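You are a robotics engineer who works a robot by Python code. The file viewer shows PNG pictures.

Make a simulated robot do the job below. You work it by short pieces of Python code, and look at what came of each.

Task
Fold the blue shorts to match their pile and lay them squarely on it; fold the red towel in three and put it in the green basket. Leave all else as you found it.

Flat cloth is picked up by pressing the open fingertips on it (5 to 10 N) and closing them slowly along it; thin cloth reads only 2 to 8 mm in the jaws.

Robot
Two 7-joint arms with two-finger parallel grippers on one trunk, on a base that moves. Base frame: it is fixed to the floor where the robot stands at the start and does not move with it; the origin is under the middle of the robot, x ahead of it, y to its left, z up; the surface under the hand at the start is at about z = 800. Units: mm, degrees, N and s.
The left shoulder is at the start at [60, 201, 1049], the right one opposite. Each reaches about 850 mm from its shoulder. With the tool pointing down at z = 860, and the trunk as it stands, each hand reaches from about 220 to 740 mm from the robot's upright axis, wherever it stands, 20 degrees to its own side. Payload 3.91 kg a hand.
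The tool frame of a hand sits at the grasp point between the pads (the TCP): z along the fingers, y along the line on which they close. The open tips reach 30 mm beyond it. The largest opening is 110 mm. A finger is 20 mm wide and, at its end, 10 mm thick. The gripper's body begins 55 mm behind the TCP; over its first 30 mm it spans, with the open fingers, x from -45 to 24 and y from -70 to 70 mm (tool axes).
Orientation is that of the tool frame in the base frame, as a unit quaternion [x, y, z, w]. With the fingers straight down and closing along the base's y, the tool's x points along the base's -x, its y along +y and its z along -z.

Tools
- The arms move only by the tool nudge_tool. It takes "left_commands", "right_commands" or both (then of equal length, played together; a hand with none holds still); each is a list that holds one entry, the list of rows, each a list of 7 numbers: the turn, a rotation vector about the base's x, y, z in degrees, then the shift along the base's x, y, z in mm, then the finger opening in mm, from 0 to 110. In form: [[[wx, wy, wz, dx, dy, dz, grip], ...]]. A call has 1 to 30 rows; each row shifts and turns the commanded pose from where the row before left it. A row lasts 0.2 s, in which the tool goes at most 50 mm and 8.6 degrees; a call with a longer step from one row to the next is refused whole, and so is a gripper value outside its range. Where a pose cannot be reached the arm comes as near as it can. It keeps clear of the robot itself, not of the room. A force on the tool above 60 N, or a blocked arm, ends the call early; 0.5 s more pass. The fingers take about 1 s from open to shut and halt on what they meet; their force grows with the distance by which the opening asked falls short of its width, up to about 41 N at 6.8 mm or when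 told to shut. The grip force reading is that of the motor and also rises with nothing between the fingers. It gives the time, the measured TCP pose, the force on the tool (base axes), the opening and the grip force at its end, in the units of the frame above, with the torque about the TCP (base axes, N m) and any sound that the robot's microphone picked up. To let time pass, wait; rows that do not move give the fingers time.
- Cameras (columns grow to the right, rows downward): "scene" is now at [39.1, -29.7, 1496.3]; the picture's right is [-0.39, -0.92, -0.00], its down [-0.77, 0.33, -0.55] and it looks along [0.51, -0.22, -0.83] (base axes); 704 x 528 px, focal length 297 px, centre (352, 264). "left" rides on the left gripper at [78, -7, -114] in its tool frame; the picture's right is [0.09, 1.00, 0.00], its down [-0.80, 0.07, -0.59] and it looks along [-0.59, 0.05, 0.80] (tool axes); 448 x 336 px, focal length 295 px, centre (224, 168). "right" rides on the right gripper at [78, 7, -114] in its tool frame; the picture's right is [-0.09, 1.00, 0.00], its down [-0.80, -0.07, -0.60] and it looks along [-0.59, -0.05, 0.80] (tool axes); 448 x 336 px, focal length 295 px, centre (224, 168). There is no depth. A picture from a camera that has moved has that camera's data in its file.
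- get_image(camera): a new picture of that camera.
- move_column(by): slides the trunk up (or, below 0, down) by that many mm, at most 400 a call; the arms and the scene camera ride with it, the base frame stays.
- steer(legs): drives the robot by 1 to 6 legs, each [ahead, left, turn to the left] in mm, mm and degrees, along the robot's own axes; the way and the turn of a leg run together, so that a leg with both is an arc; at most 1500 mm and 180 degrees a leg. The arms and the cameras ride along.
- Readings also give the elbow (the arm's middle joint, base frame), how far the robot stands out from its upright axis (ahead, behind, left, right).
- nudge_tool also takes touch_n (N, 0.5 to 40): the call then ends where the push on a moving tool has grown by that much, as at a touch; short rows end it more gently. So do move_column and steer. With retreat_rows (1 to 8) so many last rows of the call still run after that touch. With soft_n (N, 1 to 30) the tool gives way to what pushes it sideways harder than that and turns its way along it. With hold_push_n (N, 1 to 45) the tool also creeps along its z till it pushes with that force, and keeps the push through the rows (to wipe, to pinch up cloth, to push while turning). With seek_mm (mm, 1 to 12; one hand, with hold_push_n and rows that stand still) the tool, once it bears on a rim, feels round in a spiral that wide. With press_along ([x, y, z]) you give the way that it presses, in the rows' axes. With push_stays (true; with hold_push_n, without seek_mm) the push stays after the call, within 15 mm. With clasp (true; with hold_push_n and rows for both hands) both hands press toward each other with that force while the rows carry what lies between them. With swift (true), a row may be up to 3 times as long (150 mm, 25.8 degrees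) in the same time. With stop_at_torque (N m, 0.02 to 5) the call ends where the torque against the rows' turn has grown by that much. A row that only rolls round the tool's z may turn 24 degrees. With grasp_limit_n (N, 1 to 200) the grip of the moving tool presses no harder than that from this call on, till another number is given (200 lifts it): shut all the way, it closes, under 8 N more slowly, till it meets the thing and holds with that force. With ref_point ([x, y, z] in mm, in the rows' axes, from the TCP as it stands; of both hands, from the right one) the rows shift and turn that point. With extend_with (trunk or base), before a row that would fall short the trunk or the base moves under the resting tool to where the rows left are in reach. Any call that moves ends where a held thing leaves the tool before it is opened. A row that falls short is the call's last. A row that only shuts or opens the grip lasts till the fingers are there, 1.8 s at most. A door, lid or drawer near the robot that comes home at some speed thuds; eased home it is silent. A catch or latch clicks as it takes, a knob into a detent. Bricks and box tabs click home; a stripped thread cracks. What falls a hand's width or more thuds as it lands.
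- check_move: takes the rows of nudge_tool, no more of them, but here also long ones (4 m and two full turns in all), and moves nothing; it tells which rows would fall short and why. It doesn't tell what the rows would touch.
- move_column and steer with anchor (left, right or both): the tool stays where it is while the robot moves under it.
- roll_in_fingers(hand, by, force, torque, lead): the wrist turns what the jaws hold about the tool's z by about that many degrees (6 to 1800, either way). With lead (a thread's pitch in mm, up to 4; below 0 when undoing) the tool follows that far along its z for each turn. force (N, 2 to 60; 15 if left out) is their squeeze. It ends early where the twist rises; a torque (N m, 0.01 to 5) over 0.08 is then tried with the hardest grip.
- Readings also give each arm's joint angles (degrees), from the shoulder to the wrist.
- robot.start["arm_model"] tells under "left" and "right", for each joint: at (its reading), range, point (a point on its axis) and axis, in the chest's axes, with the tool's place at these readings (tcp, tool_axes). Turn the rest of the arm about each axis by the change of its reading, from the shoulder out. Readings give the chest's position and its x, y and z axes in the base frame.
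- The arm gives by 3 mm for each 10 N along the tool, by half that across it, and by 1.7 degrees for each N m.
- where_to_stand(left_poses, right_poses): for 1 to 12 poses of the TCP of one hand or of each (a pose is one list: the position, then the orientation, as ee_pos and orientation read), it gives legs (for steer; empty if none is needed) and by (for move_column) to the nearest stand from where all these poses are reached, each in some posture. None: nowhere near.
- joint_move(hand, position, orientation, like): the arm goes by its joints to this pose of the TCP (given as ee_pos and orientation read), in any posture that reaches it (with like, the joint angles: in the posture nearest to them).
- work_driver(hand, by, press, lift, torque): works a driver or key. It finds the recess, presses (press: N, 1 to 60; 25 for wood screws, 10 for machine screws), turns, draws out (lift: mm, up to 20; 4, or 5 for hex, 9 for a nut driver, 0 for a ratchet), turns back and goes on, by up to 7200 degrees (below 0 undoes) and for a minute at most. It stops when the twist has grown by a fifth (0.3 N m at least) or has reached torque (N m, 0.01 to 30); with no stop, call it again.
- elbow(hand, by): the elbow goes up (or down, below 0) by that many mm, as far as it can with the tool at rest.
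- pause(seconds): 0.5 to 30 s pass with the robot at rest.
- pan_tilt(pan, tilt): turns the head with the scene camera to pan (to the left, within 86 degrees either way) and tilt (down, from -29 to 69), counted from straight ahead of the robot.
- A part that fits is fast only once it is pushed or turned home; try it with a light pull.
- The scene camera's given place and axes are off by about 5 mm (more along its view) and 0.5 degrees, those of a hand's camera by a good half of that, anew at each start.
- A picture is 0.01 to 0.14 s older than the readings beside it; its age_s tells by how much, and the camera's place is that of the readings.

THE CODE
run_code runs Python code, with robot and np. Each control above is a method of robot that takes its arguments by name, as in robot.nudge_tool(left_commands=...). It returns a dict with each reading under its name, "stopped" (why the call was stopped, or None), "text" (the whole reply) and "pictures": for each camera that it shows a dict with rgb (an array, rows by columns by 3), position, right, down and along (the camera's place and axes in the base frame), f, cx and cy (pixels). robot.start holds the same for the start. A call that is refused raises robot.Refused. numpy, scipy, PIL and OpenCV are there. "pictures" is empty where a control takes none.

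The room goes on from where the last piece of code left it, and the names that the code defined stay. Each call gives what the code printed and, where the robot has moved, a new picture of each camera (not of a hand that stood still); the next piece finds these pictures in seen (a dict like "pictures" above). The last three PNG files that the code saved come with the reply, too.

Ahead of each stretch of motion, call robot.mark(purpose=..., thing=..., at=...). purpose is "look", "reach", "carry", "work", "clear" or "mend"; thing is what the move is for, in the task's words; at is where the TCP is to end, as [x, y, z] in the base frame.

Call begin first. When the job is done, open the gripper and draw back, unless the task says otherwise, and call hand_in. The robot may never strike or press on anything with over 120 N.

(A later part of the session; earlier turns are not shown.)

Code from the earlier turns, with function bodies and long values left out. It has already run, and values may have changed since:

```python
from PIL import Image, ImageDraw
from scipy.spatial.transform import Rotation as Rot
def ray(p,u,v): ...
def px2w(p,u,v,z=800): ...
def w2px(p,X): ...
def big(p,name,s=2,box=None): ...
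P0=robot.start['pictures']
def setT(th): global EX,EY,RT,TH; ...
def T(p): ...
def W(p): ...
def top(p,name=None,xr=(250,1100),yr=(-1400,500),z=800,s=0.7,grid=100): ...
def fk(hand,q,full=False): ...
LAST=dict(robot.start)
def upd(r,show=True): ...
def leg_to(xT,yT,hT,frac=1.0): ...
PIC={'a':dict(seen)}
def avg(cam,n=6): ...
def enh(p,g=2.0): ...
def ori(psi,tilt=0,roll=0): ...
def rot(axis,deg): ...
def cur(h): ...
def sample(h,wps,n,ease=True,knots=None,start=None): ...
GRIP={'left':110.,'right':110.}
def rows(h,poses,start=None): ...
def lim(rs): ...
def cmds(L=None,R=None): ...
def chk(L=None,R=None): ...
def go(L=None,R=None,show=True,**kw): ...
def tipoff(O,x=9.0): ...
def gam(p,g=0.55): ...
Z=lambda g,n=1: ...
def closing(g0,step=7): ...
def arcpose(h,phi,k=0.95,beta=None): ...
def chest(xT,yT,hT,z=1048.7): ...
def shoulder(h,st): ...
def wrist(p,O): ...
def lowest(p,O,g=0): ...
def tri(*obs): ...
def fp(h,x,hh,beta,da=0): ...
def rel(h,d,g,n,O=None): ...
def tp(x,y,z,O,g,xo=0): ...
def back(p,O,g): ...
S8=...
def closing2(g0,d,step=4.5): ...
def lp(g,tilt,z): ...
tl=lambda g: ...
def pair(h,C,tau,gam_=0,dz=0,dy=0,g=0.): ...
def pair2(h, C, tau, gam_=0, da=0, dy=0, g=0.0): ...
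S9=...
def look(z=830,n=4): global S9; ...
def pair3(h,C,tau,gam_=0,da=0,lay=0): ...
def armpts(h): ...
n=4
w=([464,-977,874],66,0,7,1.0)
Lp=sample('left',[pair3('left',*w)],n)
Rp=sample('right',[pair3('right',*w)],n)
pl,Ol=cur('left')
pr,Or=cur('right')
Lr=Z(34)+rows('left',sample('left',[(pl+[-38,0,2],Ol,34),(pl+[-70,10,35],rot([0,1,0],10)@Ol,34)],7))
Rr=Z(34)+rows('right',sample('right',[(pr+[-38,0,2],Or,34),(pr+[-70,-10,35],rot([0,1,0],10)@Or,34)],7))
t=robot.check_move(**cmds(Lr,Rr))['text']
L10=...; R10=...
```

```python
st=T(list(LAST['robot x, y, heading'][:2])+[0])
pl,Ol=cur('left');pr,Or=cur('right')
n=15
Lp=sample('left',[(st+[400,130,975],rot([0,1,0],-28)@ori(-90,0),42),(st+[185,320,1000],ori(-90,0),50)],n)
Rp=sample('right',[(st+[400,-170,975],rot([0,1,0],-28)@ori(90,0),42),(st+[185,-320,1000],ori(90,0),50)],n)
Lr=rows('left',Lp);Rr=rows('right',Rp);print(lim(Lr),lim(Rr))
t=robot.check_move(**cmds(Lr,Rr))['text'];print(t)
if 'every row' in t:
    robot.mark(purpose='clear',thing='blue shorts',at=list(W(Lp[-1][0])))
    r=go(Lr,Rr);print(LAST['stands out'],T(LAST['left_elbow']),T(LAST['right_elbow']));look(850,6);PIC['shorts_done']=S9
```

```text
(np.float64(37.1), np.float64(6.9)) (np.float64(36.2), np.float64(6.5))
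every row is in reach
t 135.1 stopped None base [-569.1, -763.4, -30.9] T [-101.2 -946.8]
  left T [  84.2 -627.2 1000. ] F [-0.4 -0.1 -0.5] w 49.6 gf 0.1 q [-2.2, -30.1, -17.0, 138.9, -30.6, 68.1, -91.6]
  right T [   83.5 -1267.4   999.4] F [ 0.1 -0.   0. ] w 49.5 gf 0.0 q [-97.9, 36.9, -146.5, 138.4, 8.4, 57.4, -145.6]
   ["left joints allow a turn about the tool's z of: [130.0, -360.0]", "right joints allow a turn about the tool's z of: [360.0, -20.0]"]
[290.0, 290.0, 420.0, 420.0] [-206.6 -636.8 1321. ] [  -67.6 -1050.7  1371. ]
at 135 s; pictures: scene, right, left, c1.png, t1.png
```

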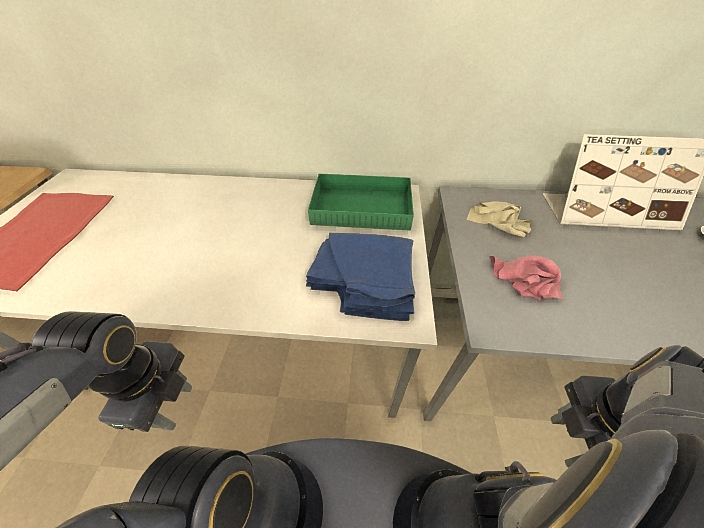

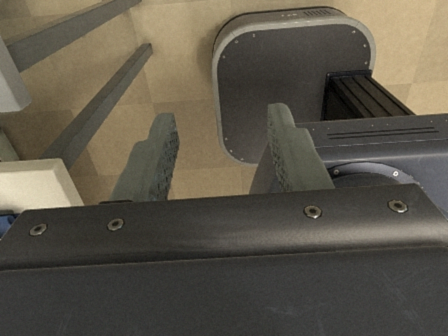

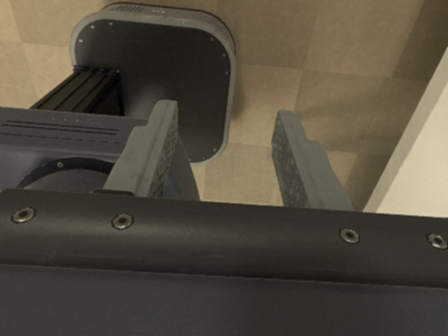

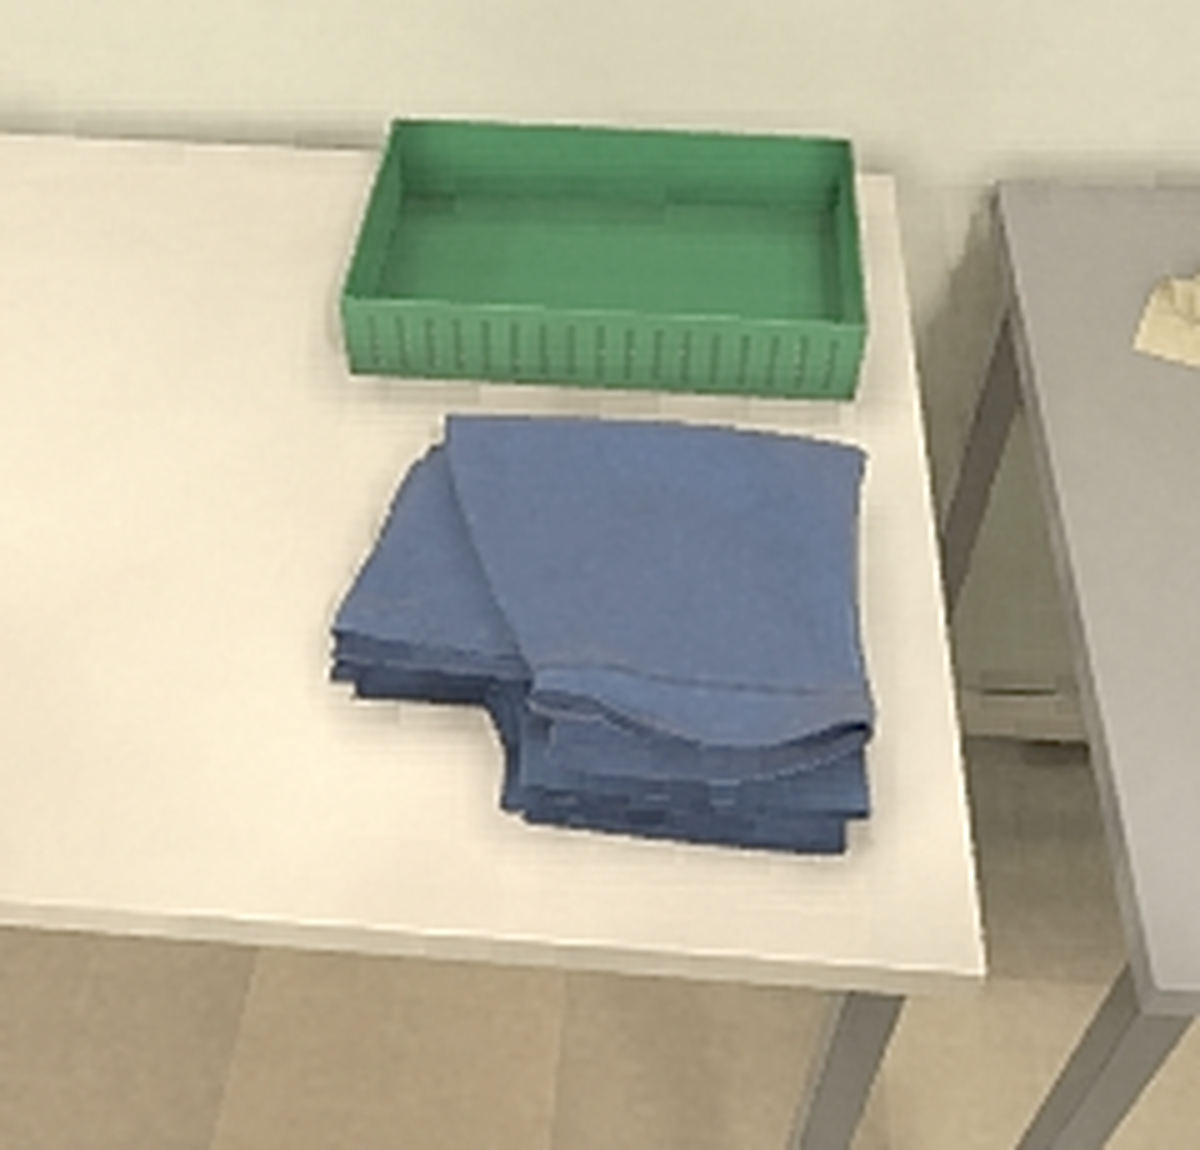

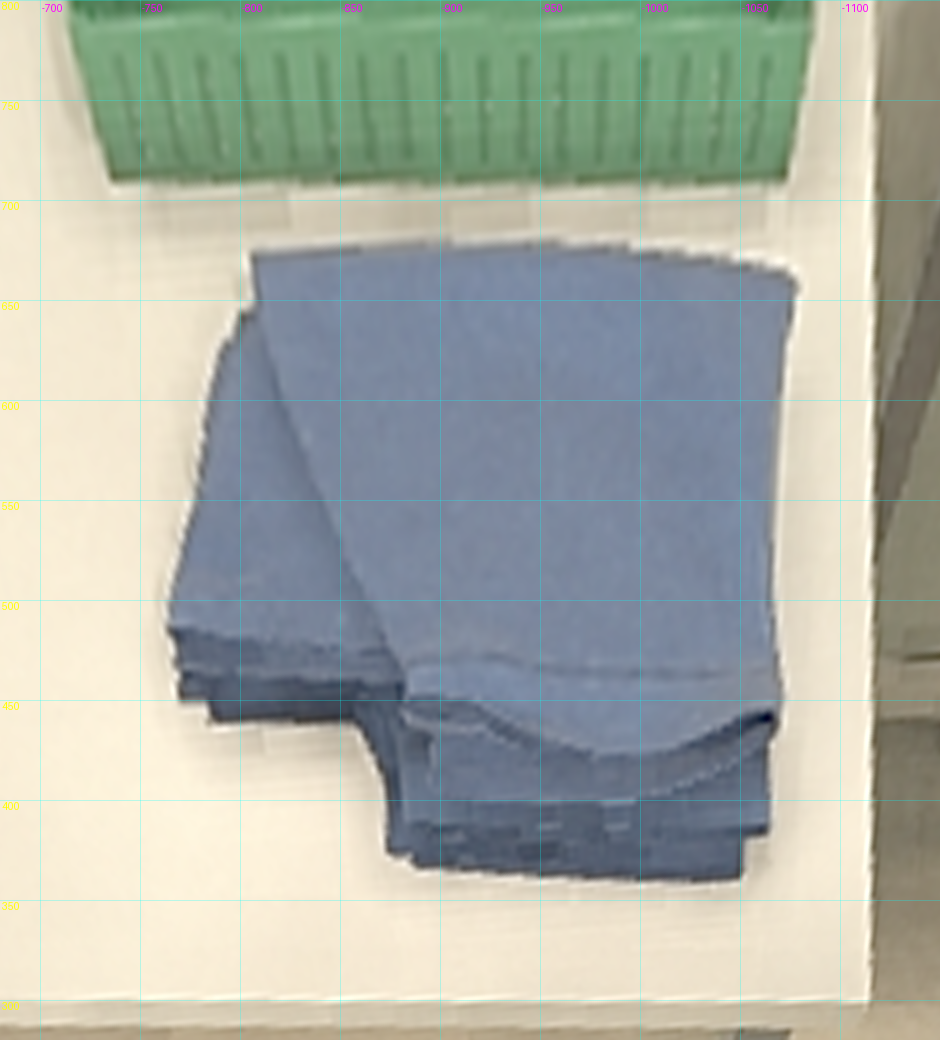

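```python
Sd=PIC['shorts_done']
big(gam(Sd,0.7),'c1.png',s=8,box=(370,335,480,430))
big(gam(P0['scene'],0.7),'c2.png',s=8,box=(175,295,300,390))
for uv in [(388.5,416),(395.5,417),(423,420),(430,421)]: print('leg',T(px2w(Sd,*uv,0)))
for uv in [(310,224.5),(410.5,229.5)]: print('basket bottom',T(px2w(Sd,*uv,800)))
for z in (860,870,880): print(z,[T(px2w(Sd,*uv,z))[:2] for uv in [(308.3,209.6),(413.3,214.6),(318.2,173.8),(410.5,178)]])
print(tri((Sd,318.2,173.8),(S8,510,215)),tri((Sd,413.3,214.6),(S8,667.5,274)))
print([T(px2w(Sd,*uv,803))[:2] for uv in [(320,187.5),(407,191)]])
```

```text
leg [  366.6 -1076.4     0. ]
leg [  364.9 -1109.      0. ]
leg [  362.2 -1235.9     0. ]
leg [  360.6 -1267.9     0. ]
basket bottom [ 768.8 -719.1  800. ]
basket bottom [  770.6 -1082.7   800. ]
860 [array([ 778.3, -717.7]), array([  779.9, -1084. ]), array([1012.2, -716. ]), array([ 1011.1, -1086.3])]
870 [array([ 765.5, -721.1]), array([  767.1, -1081.7]), array([ 995.8, -719.4]), array([  994.8, -1084. ])]
880 [array([ 752.7, -724.5]), array([  754.3, -1079.5]), array([ 979.5, -722.8]), array([  978.4, -1081.7])]
(array([1009.8, -716.5,  861.5]), [array([ 0., -0.]), array([-0., -0.])]) (array([  770.9, -1082.4,   866.9]), [array([0., 0.]), array([-0. , -0.1])])
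[array([1001.5, -720.4]), array([ 1005.3, -1080. ])]
at 135 s; pictures: c1.png, c2.png
```

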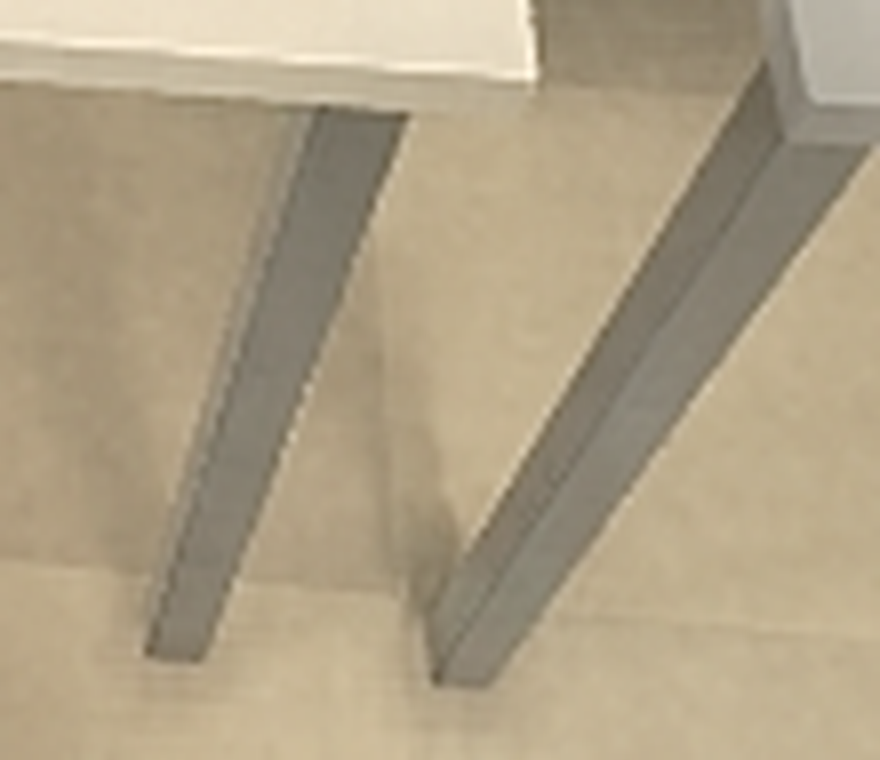

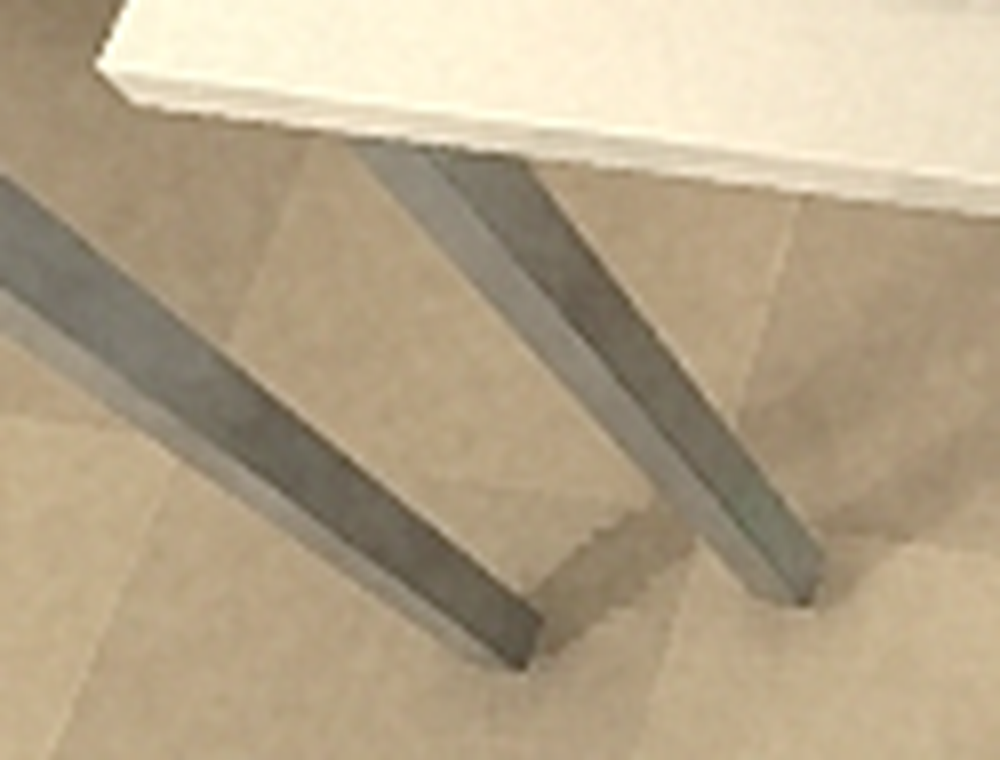

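```python
robot.mark(purpose='reach',thing='red towel',at=list(W([420,380,850])))
l=leg_to(46,235,0);print(l)
r=upd(robot.steer(legs=[l]))
ST=avg('scene');PIC['towel0']=ST;top(ST,'t1.png',xr=(280,1000),yr=(0,500),z=802,s=1.5,grid=50)
```

```text
[144.15182604307063, 1182.1687224846214, 0.29999999999999405]
t 141.3 stopped None base [178.2, 186.4, -31.5] T [ 58.5 251.2]
  left T [ 248.2  567.8 1000.1] F [-0.5 -0.2 -0.2] w 49.6 gf 0.0 q [-2.2, -30.1, -17.1, 138.9, -30.6, 68.1, -91.6]
  right T [239.6 -72.2 999.1] F [-0.3 -0.2  0. ] w 49.5 gf 0.0 q [-97.9, 36.9, -146.4, 138.4, 8.4, 57.4, -145.5]
at 141 s; pictures: scene, right, left, t1.png
```

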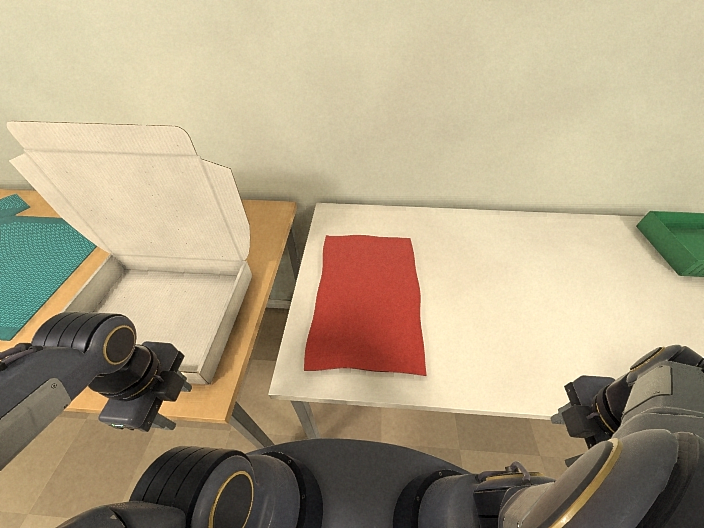

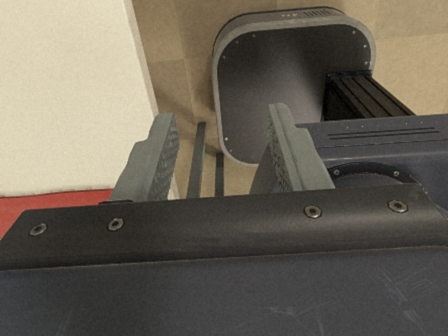

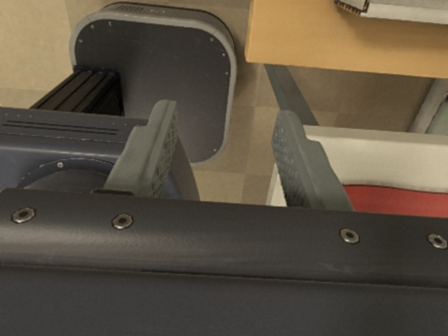

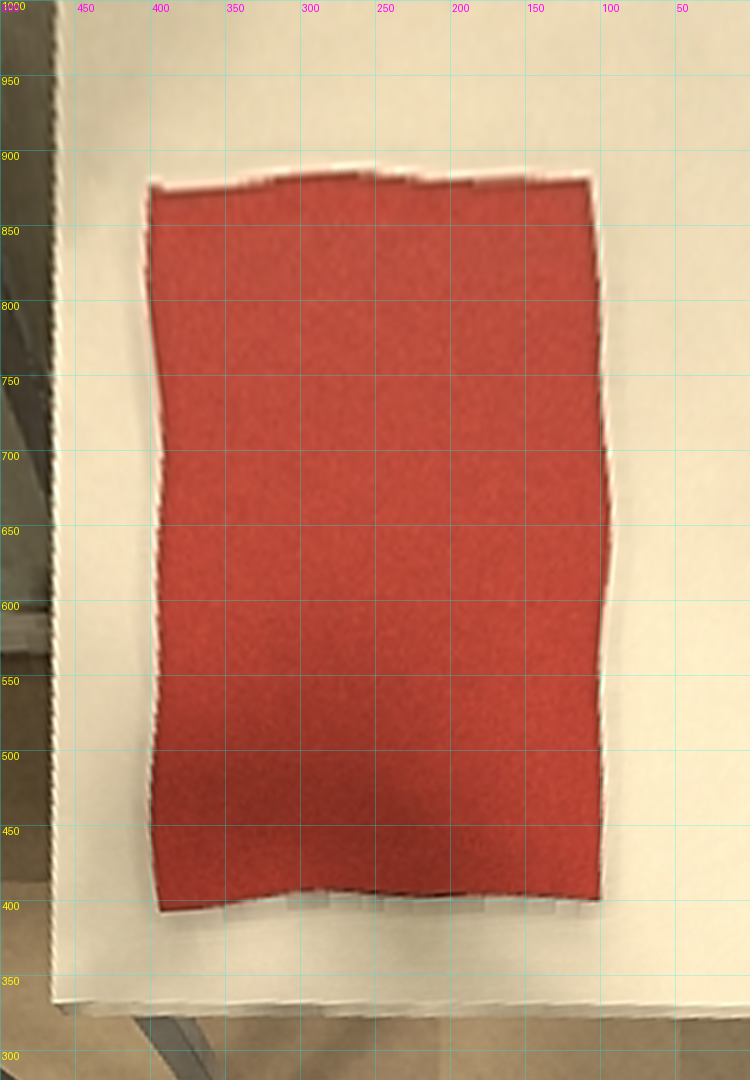

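```python
OH={'left':ori(-90,3),'right':ori(90,3)}
def quat(O): return [float(x) for x in Rot.from_matrix(RT@O).as_quat()]
robot.mark(purpose='reach',thing='red towel',at=list(W([427,123,843])))
r=upd(robot.joint_move(hand='right',position=[float(x) for x in W([415,110,930])],orientation=quat(OH['right']),like=[-15,20,0,115,-30,55,-65]))
n=11
Lp=sample('left',[tp(390,410,900,OH['left'],40),tp(420,375,845,OH['left'],38),tp(420,375,810,OH['left'],38)],n)
Rp=sample('right',[tp(427,123,845,OH['right'],38),tp(427,123,810,OH['right'],38)],n)
Lr=rows('left',Lp);Rr=rows('right',Rp);print(lim(Lr),lim(Rr))
t=robot.check_move(**cmds(Lr,Rr))['text'];print(t)
if 'every row' in t:
    r=go(Lr,Rr)
    L11=avg('left');R11=avg('right')
    top(L11,'t1.png',xr=(360,480),yr=(320,440),s=4,z=802,grid=20);top(R11,'t2.png',xr=(360,480),yr=(60,180),s=4,z=802,grid=20)
```

```text
t 146.0 stopped None base [178.2, 186.4, -31.5] T [ 58.5 251.2]
  left T [ 248.8  568.  1000. ] F [-0.2 -0.4 -0.1] w 49.6 gf 0.0 q [-2.2, -30.1, -17.0, 138.9, -30.6, 68.1, -91.6]
  right T [415.7 109.6 929.3] F [ 0.2 -0.3 -0.3] w 49.5 gf 0.1 q [-10.7, 21.6, 5.4, 122.5, -27.2, 44.0, -54.3]
(np.float64(40.9), np.float64(0.6)) (np.float64(10.9), np.float64(0.0))
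every row is in reach
t 149.1 stopped None base [178.2, 186.4, -31.5] T [ 58.5 251.2]
  left T [419.9 376.5 840.1] F [-0.5 -0.4  0.2] w 38.6 gf 0.0 q [-15.5, 36.4, -5.8, 125.1, -32.7, 25.4, -47.7]
  right T [426.9 122.  840.7] F [-0.1  0.  -0.3] w 38.4 gf 0.0 q [-11.9, 37.5, -0.8, 122.4, -35.5, 28.2, -47.1]
   ["left joints allow a turn about the tool's z of: [150.0, -310.0]", "right joints allow a turn about the tool's z of: [310.0, -150.0]"]
at 149 s; pictures: scene, right, left, t1.png, t2.png
```

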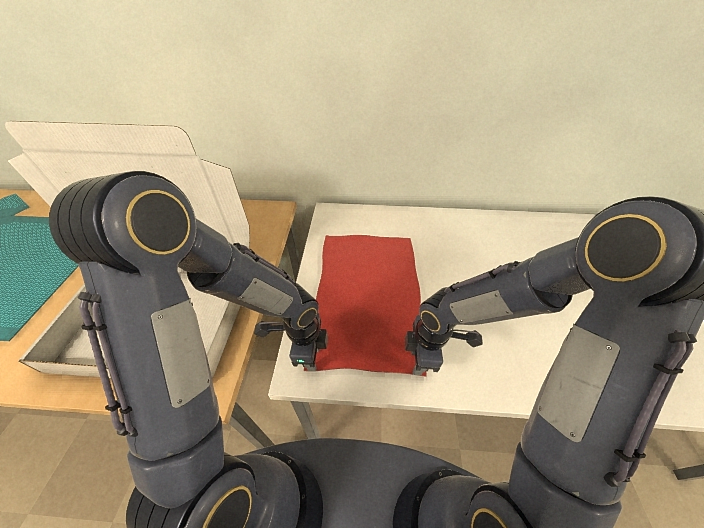

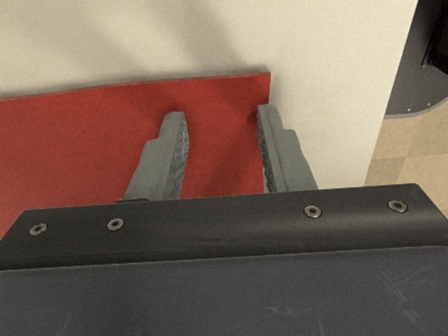

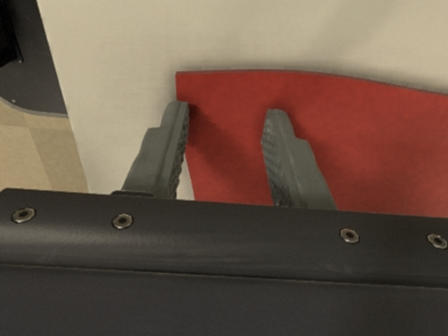

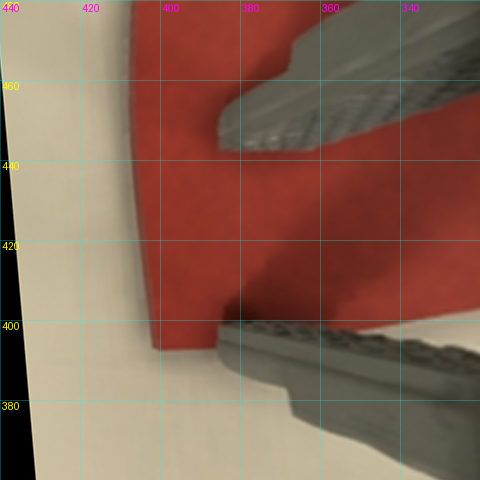

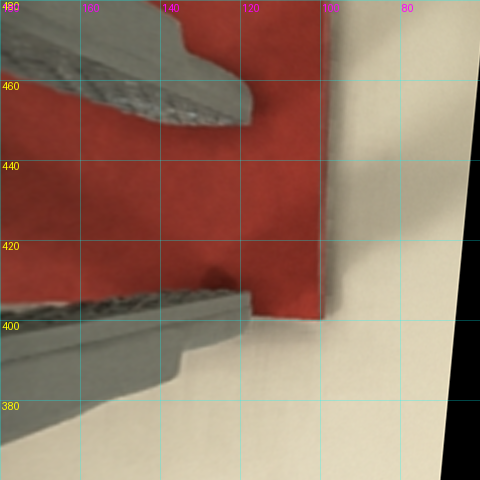

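```python
robot.mark(purpose='work',thing='red towel',at=list(W([412,376,833])))
r=go(Z(38,5),Z(38,5),hold_push_n=7,press_along=[0,0,-1])
c=closing2(38,np.array([-1.0,0,0]));print([x[6] for x in c])
r=go(c,c,hold_push_n=7,press_along=[0,0,-1])
```

```text
t 150.8 stopped None base [178.2, 186.4, -31.5] T [ 58.5 251.2]
  left T [419.6 376.3 833.5] F [-0.5  0.1  6.9] w 37.4 gf 0.1 q [-15.8, 37.7, -6.5, 125.1, -33.3, 24.0, -47.2]
  right T [426.9 122.  833.7] F [-0.1 -0.5  7.5] w 37.6 gf 0.1 q [-12.3, 38.7, -1.8, 122.5, -36.4, 26.4, -46.2]
   ["left joints allow a turn about the tool's z of: [150.0, -310.0]", "right joints allow a turn about the tool's z of: [310.0, -150.0]"]
[33.5, 29.0, 24.5, 20.0, 15.5, 11.0, 2.0, 0]
t 153.0 stopped None base [178.2, 186.4, -31.5] T [ 58.5 251.2]
  left T [413.5 376.2 834. ] F [ 1.8 -0.8  6.9] w 3.9 gf 40.4 q [-16.3, 37.2, -6.8, 126.5, -33.8, 22.9, -46.6]
  right T [420.2 122.4 833.9] F [2.  1.2 7. ] w 4.4 gf 28.2 q [-12.7, 38.3, -1.9, 123.7, -36.6, 26.0, -45.8]
   ["left joints allow a turn about the tool's z of: [150.0, -310.0]", "right joints allow a turn about the tool's z of: [310.0, -150.0]"]
at 153 s; pictures: scene, right, left
```

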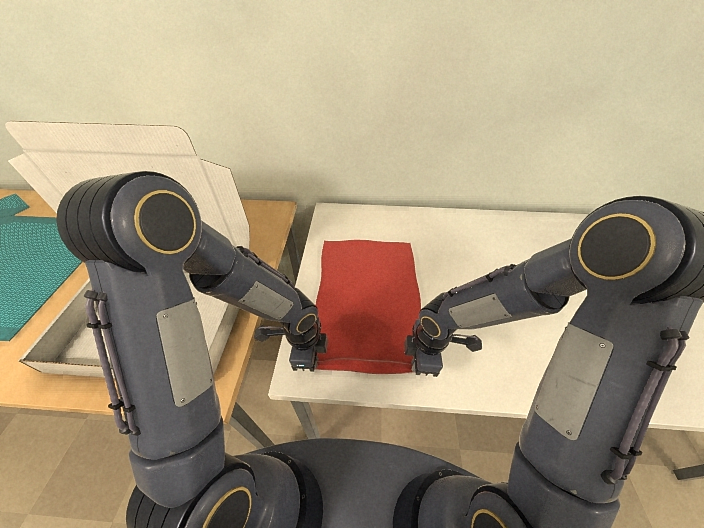

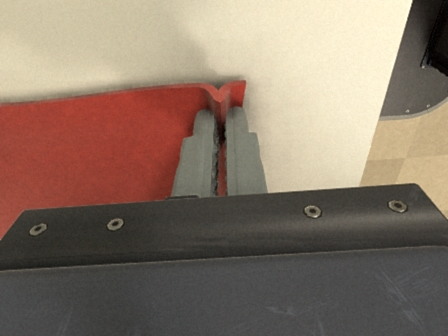

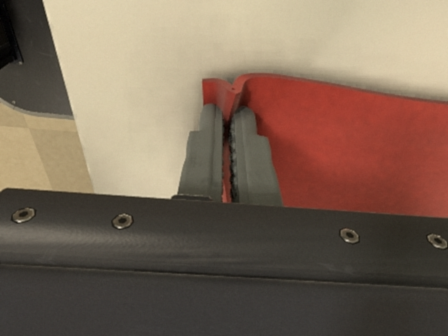

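```python
TY={'left':374.7,'right':123.7};TDX={'left':-3.4,'right':3.4}
def tw(h,x,hh,tau,g=0.,dy=0):
    O=rot([0,1,0],-tau)@OH[h];s=1 if h=='left' else -1
    return (np.array([x+TDX[h],TY[h]+s*dy,803.5+hh])-30*O[:,2],O,g)
def both(wps,n,purpose,thing,f=None,**kw):
    f=f or tw
    Lp=sample('left',[f('left',*w) for w in wps],n);Rp=sample('right',[f('right',*w) for w in wps],n)
    Lr=rows('left',Lp);Rr=rows('right',Rp);print(lim(Lr),lim(Rr))
    t=robot.check_move(**cmds(Lr,Rr))['text'];print(t)
    if 'every row' in t:
        robot.mark(purpose=purpose,thing=thing,at=[float(x) for x in W(Lp[-1][0])])
        return go(Lr,Rr,**kw)
def lookT(z=803,n=4):
    global S9
    S9=avg('scene',n);big(gam(S9,0.8),'c1.png',s=5,box=(260,240,480,420));top(gam(S9,0.8),'t1.png',xr=(280,900),yr=(0,500),z=z,s=1.6,grid=50)
r=both([(398,25,2),(345,72,4)],9,'work','red towel');lookT()
```

```text
(np.float64(14.6), np.float64(0.8)) (np.float64(14.6), np.float64(1.0))
every row is in reach
t 155.1 stopped None base [178.2, 186.4, -31.5] T [ 58.5 251.2]
  left T [338.4 376.2 903.1] F [-0.1 -1.7 -0.4] w 3.9 gf 41.4 q [-27.8, 17.0, -6.9, 141.1, -33.5, 29.0, -37.7]
  right T [345.6 121.4 902.7] F [-0.2  0.9 -0.4] w 4.2 gf 28.4 q [-21.8, 18.4, -0.8, 138.9, -35.8, 30.1, -38.5]
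   ["left joints allow a turn about the tool's z of: [150.0, -310.0]", "right joints allow a turn about the tool's z of: [310.0, -150.0]"]
at 155 s; pictures: scene, right, left, c1.png, t1.png
```

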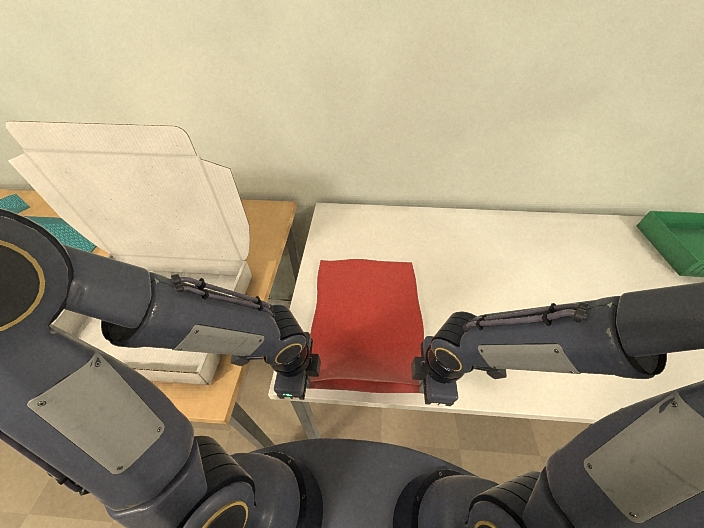

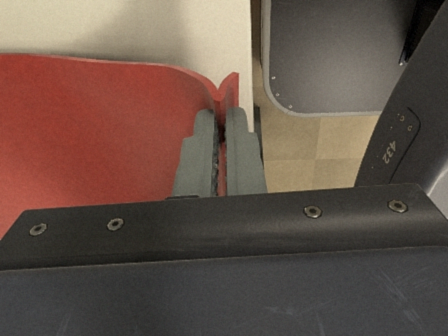

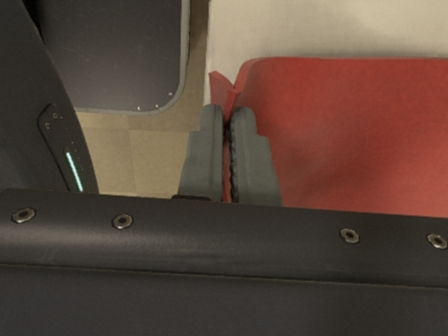

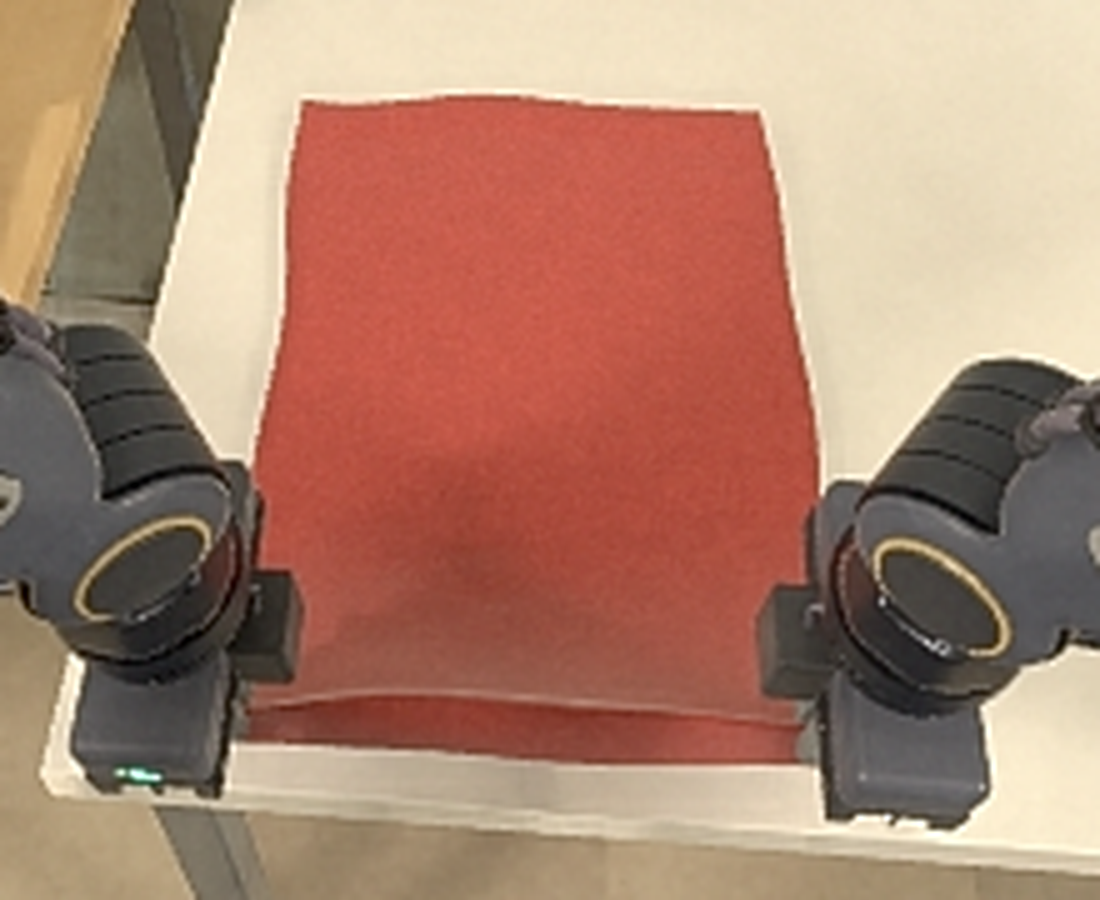

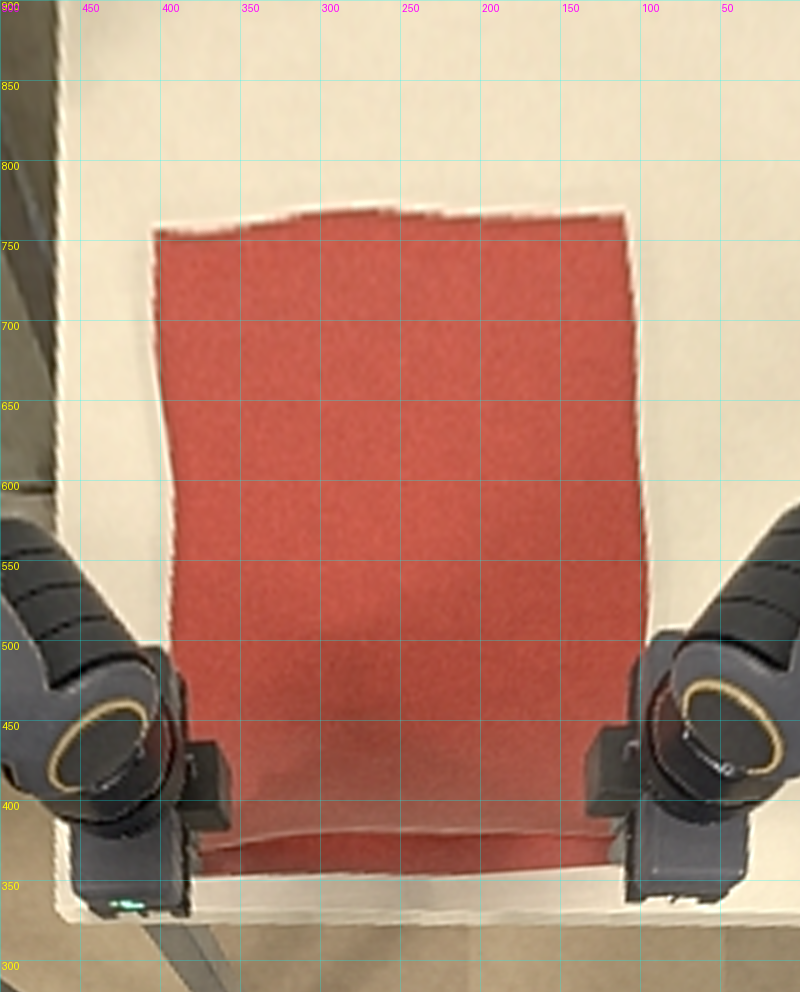

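```python
r=both([(385,94,-5),(436,116,-20),(482,86,-35),(535,33,-47)],14,'work','red towel');lookT(812)
```

```text
(np.float64(24.2), np.float64(5.0)) (np.float64(24.2), np.float64(5.0))
every row is in reach
t 158.6 stopped None base [178.2, 186.4, -31.5] T [ 58.5 251.2]
  left T [553.4 376.7 856.5] F [-0.2 -0.7 -0.4] w 3.9 gf 41.4 q [-3.7, 70.6, -0.9, 53.9, -6.9, 102.8, -74.6]
  right T [559.9 122.1 856.5] F [ 0.6  0.4 -0.1] w 4.1 gf 27.5 q [-3.6, 74.1, 3.6, 47.8, -10.8, 106.7, -73.5]
   ["left joints allow a turn about the tool's z of: [110.0, -270.0]", "right joints allow a turn about the tool's z of: [270.0, -110.0]"]
at 159 s; pictures: scene, right, left, c1.png, t1.png
```

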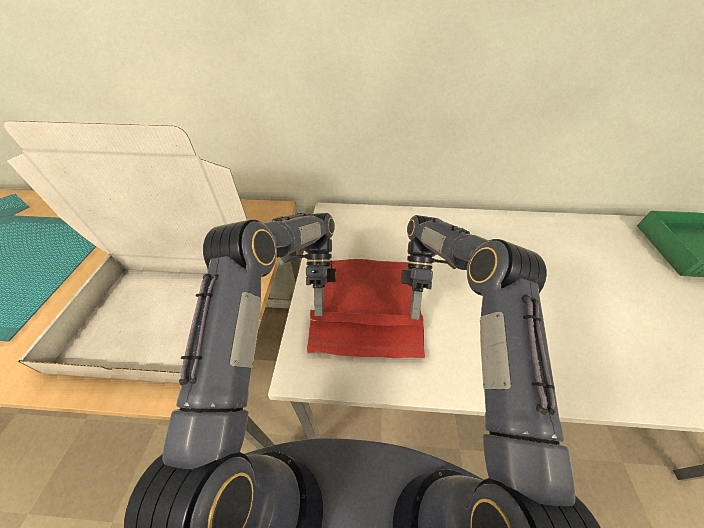

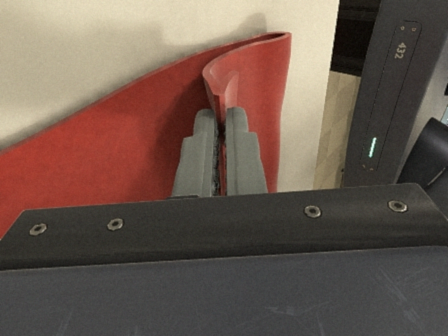

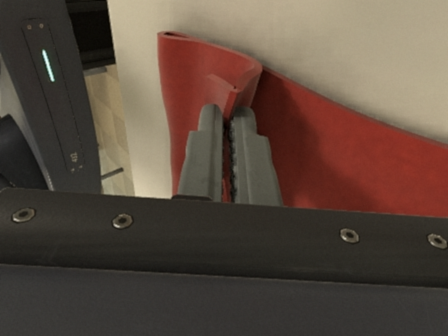

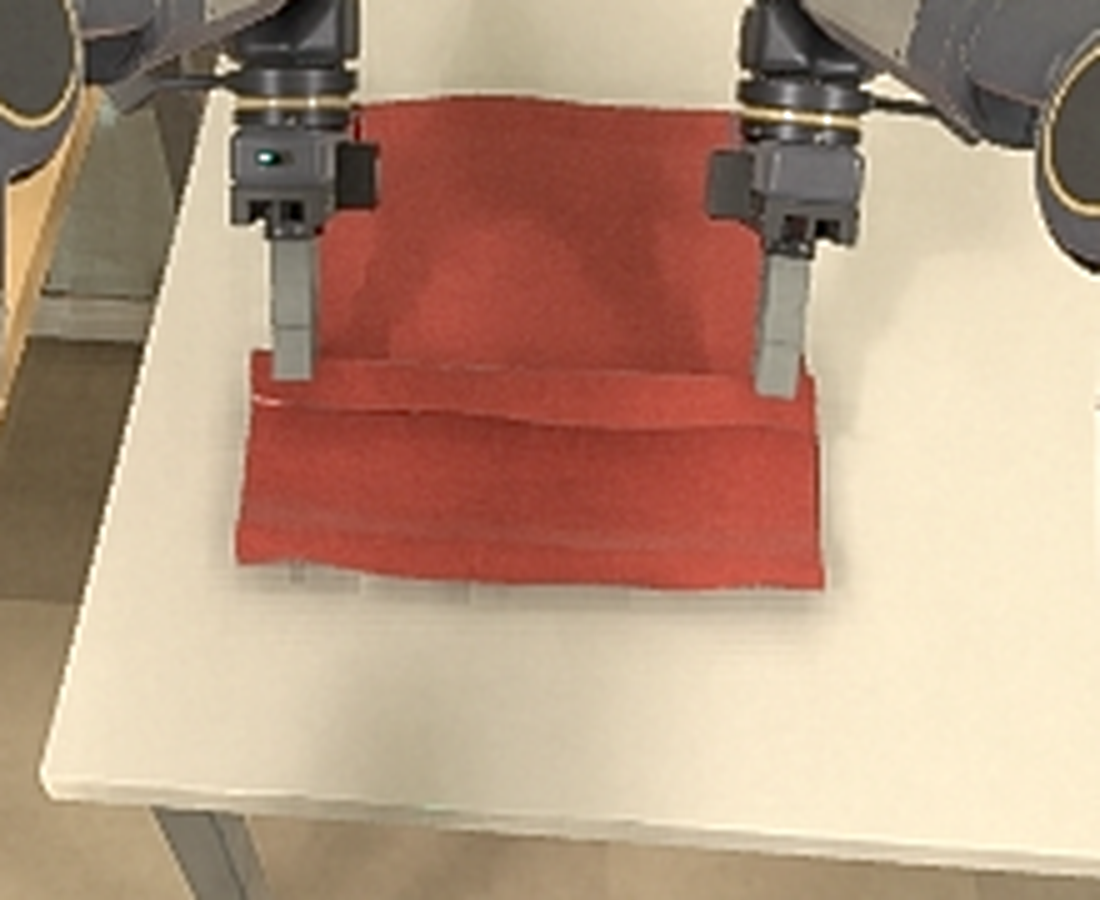

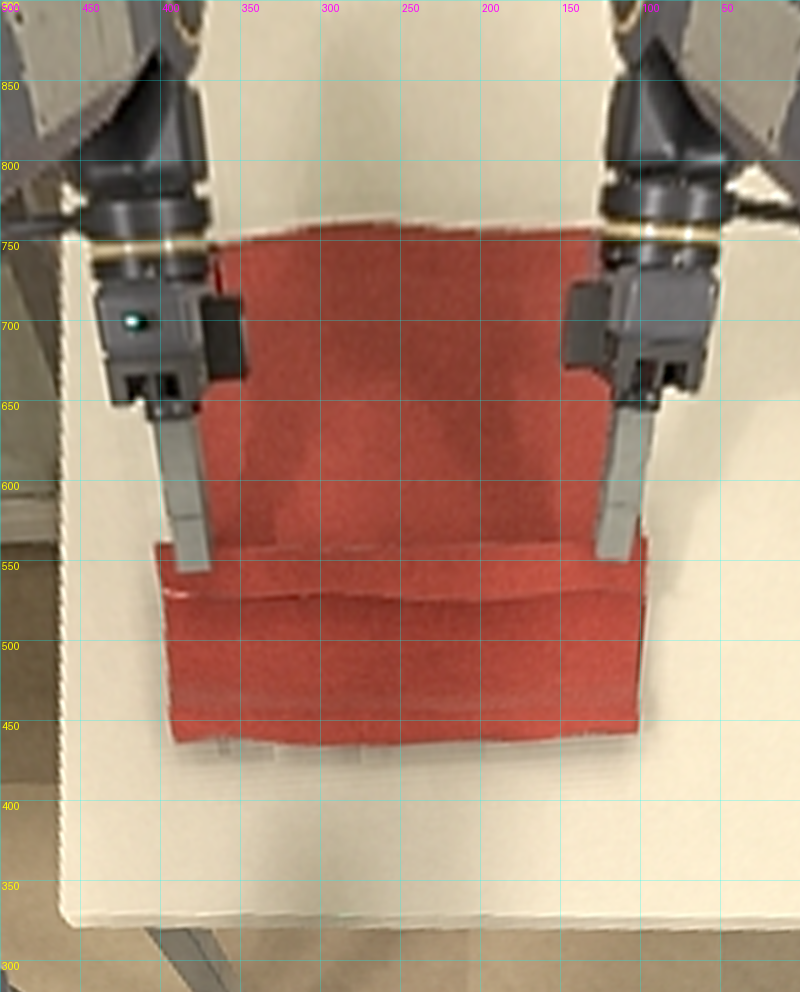

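```python
robot.mark(purpose='clear',thing='red towel',at=list(W([600,376,865])))
r=go(Z(26),Z(26),show=False)
r=both([(575,34,-42,26),(640,52,-22,34),(722,45,0,40)],11,'reach','red towel');lookT(808)
```

```text
(np.float64(21.8), np.float64(5.7)) (np.float64(21.9), np.float64(5.7))
every row is in reach
t 162.2 stopped None base [178.2, 186.4, -31.5] T [ 58.5 251.2]
  left T [718.5 376.  878. ] F [-0.5 -0.3 -0.2] w 38.9 gf 0.0 q [-7.3, 65.7, -2.7, 47.7, -15.9, 69.0, -76.6]
  right T [726.  122.2 878.5] F [-0.3 -0.3 -0.3] w 39.1 gf 0.0 q [-7.1, 69.6, 1.8, 40.6, -19.4, 73.0, -77.2]
   ["left joints allow a turn about the tool's z of: [100.0, -270.0]", "right joints allow a turn about the tool's z of: [270.0, -100.0]"]
at 162 s; pictures: scene, right, left, c1.png, t1.png
```

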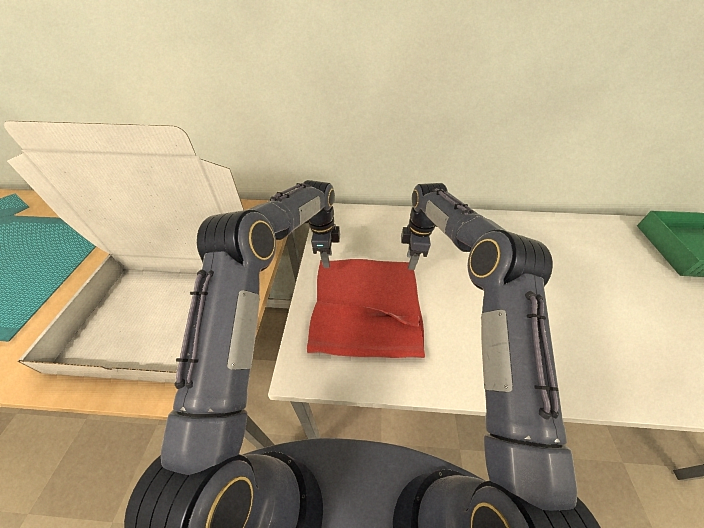

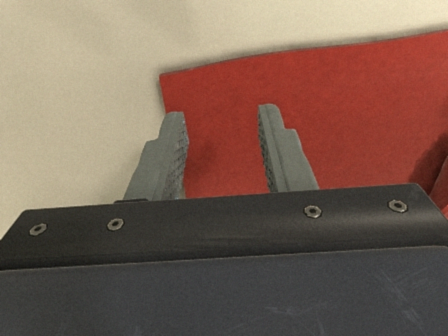

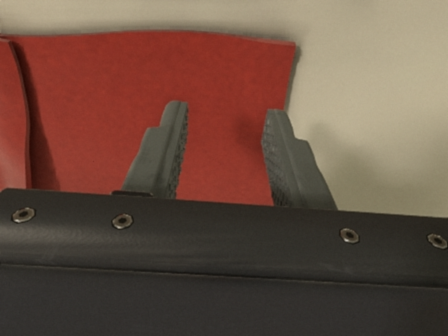

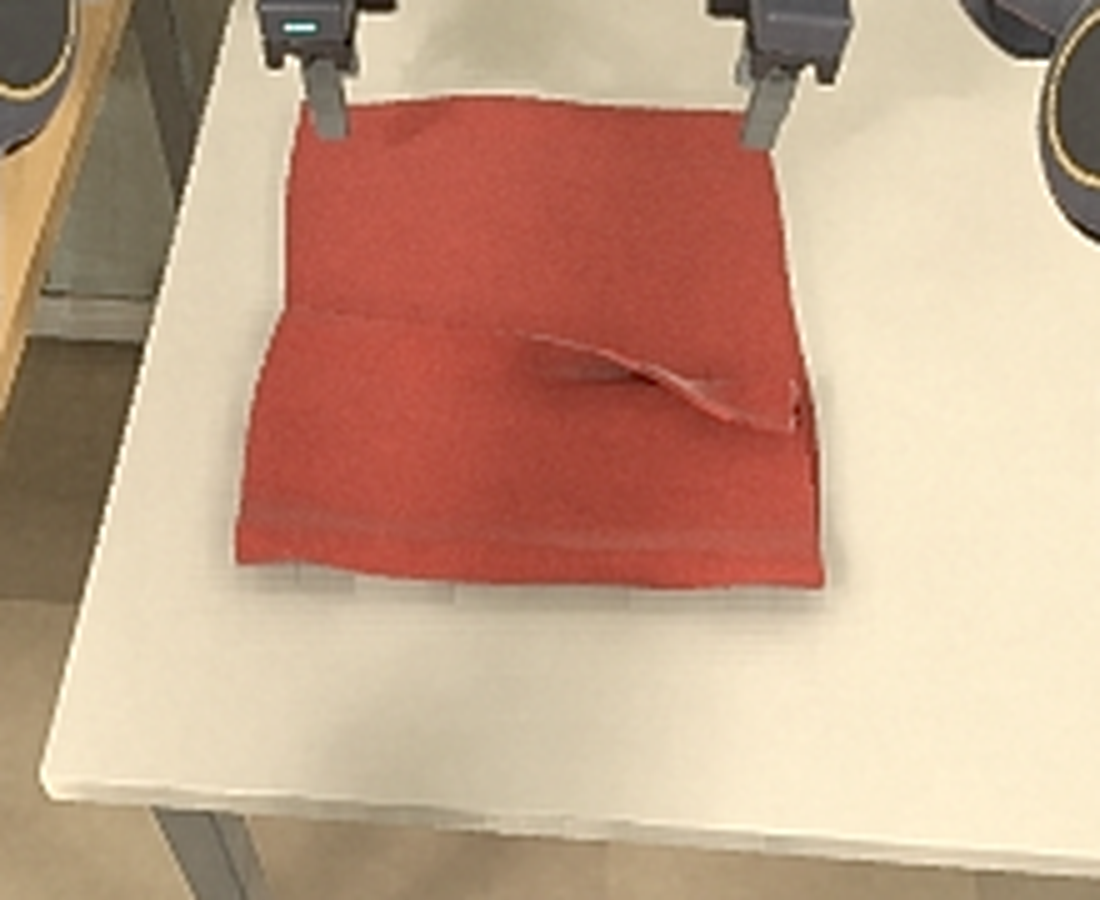

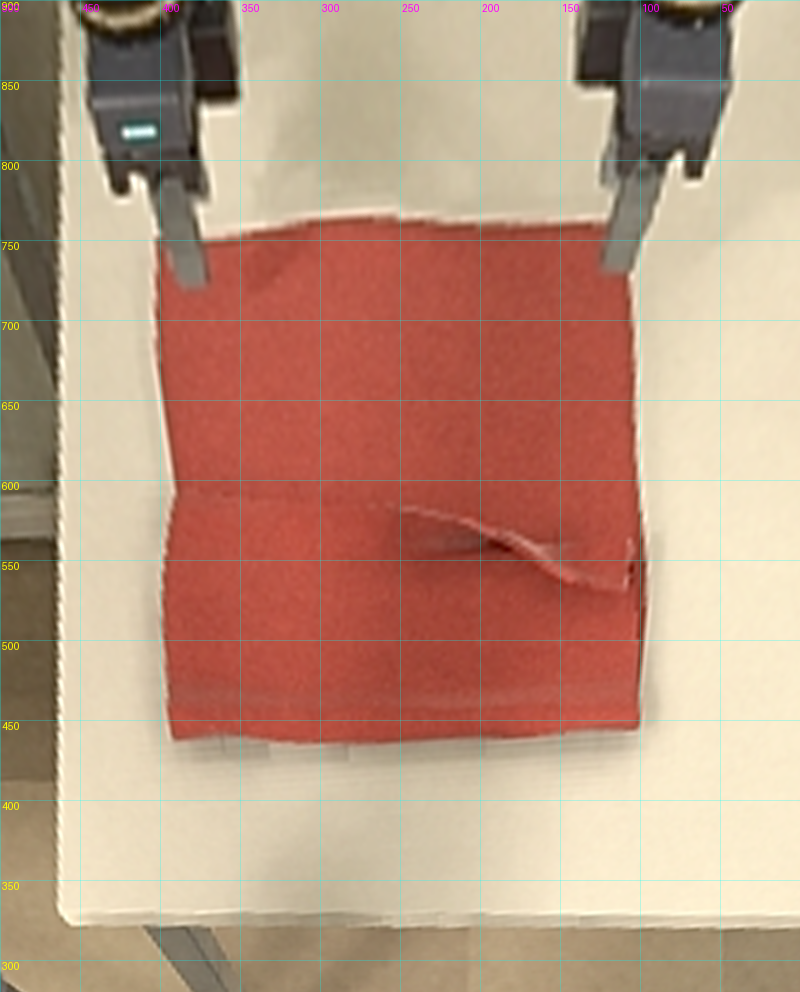

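```python
S9=avg('scene',2);top(gam(S9,0.8),'t0.png',xr=(400,700),yr=(50,450),z=808,s=1.6,grid=50)
Ob=OH['right']
Rp=sample('right',[tp(600,130,862,Ob,30),tp(510,135,850,Ob,20),tp(488,135,826,Ob,20)],9)
Rp+=[tp(x,135,z,Ob,20) for x,z in [(492,816),(504,811),(518,810),(532,810),(546,811),(560,812),(576,815),(596,821),(624,832),(660,843),(695,848),(718,848),(726,848)]]
for i,g in zip(range(-4,0),(26,32,38,38)): Rp[i]=(Rp[i][0],Rp[i][1],g)
Rr=rows('right',Rp);print(lim(Rr))
t=robot.check_move(**cmds(None,Rr))['text'];print(t)
if 'every row' in t:
    robot.mark(purpose='mend',thing='red towel',at=list(W(Rp[-1][0])))
    r=go(None,Rr);lookT(806)
```

```text
(np.float64(37.6), np.float64(0.0))
every row is in reach
t 167.1 stopped None base [178.2, 186.4, -31.5] T [ 58.5 251.2]
  left T [718.2 375.9 878.2] F [-0.2 -0.2 -0.1] w 38.9 gf 0.2 q [-7.3, 65.7, -2.7, 47.8, -15.9, 69.0, -76.6]
  right T [724.7 133.4 877.9] F [-0.2 -0.2 -0.5] w 38.1 gf 0.0 q [-7.9, 70.0, 2.2, 40.6, -19.8, 72.9, -76.1]
   ["right joints allow a turn about the tool's z of: [260.0, -100.0]"]
at 167 s; pictures: scene, right, t0.png, c1.png, t1.png
```

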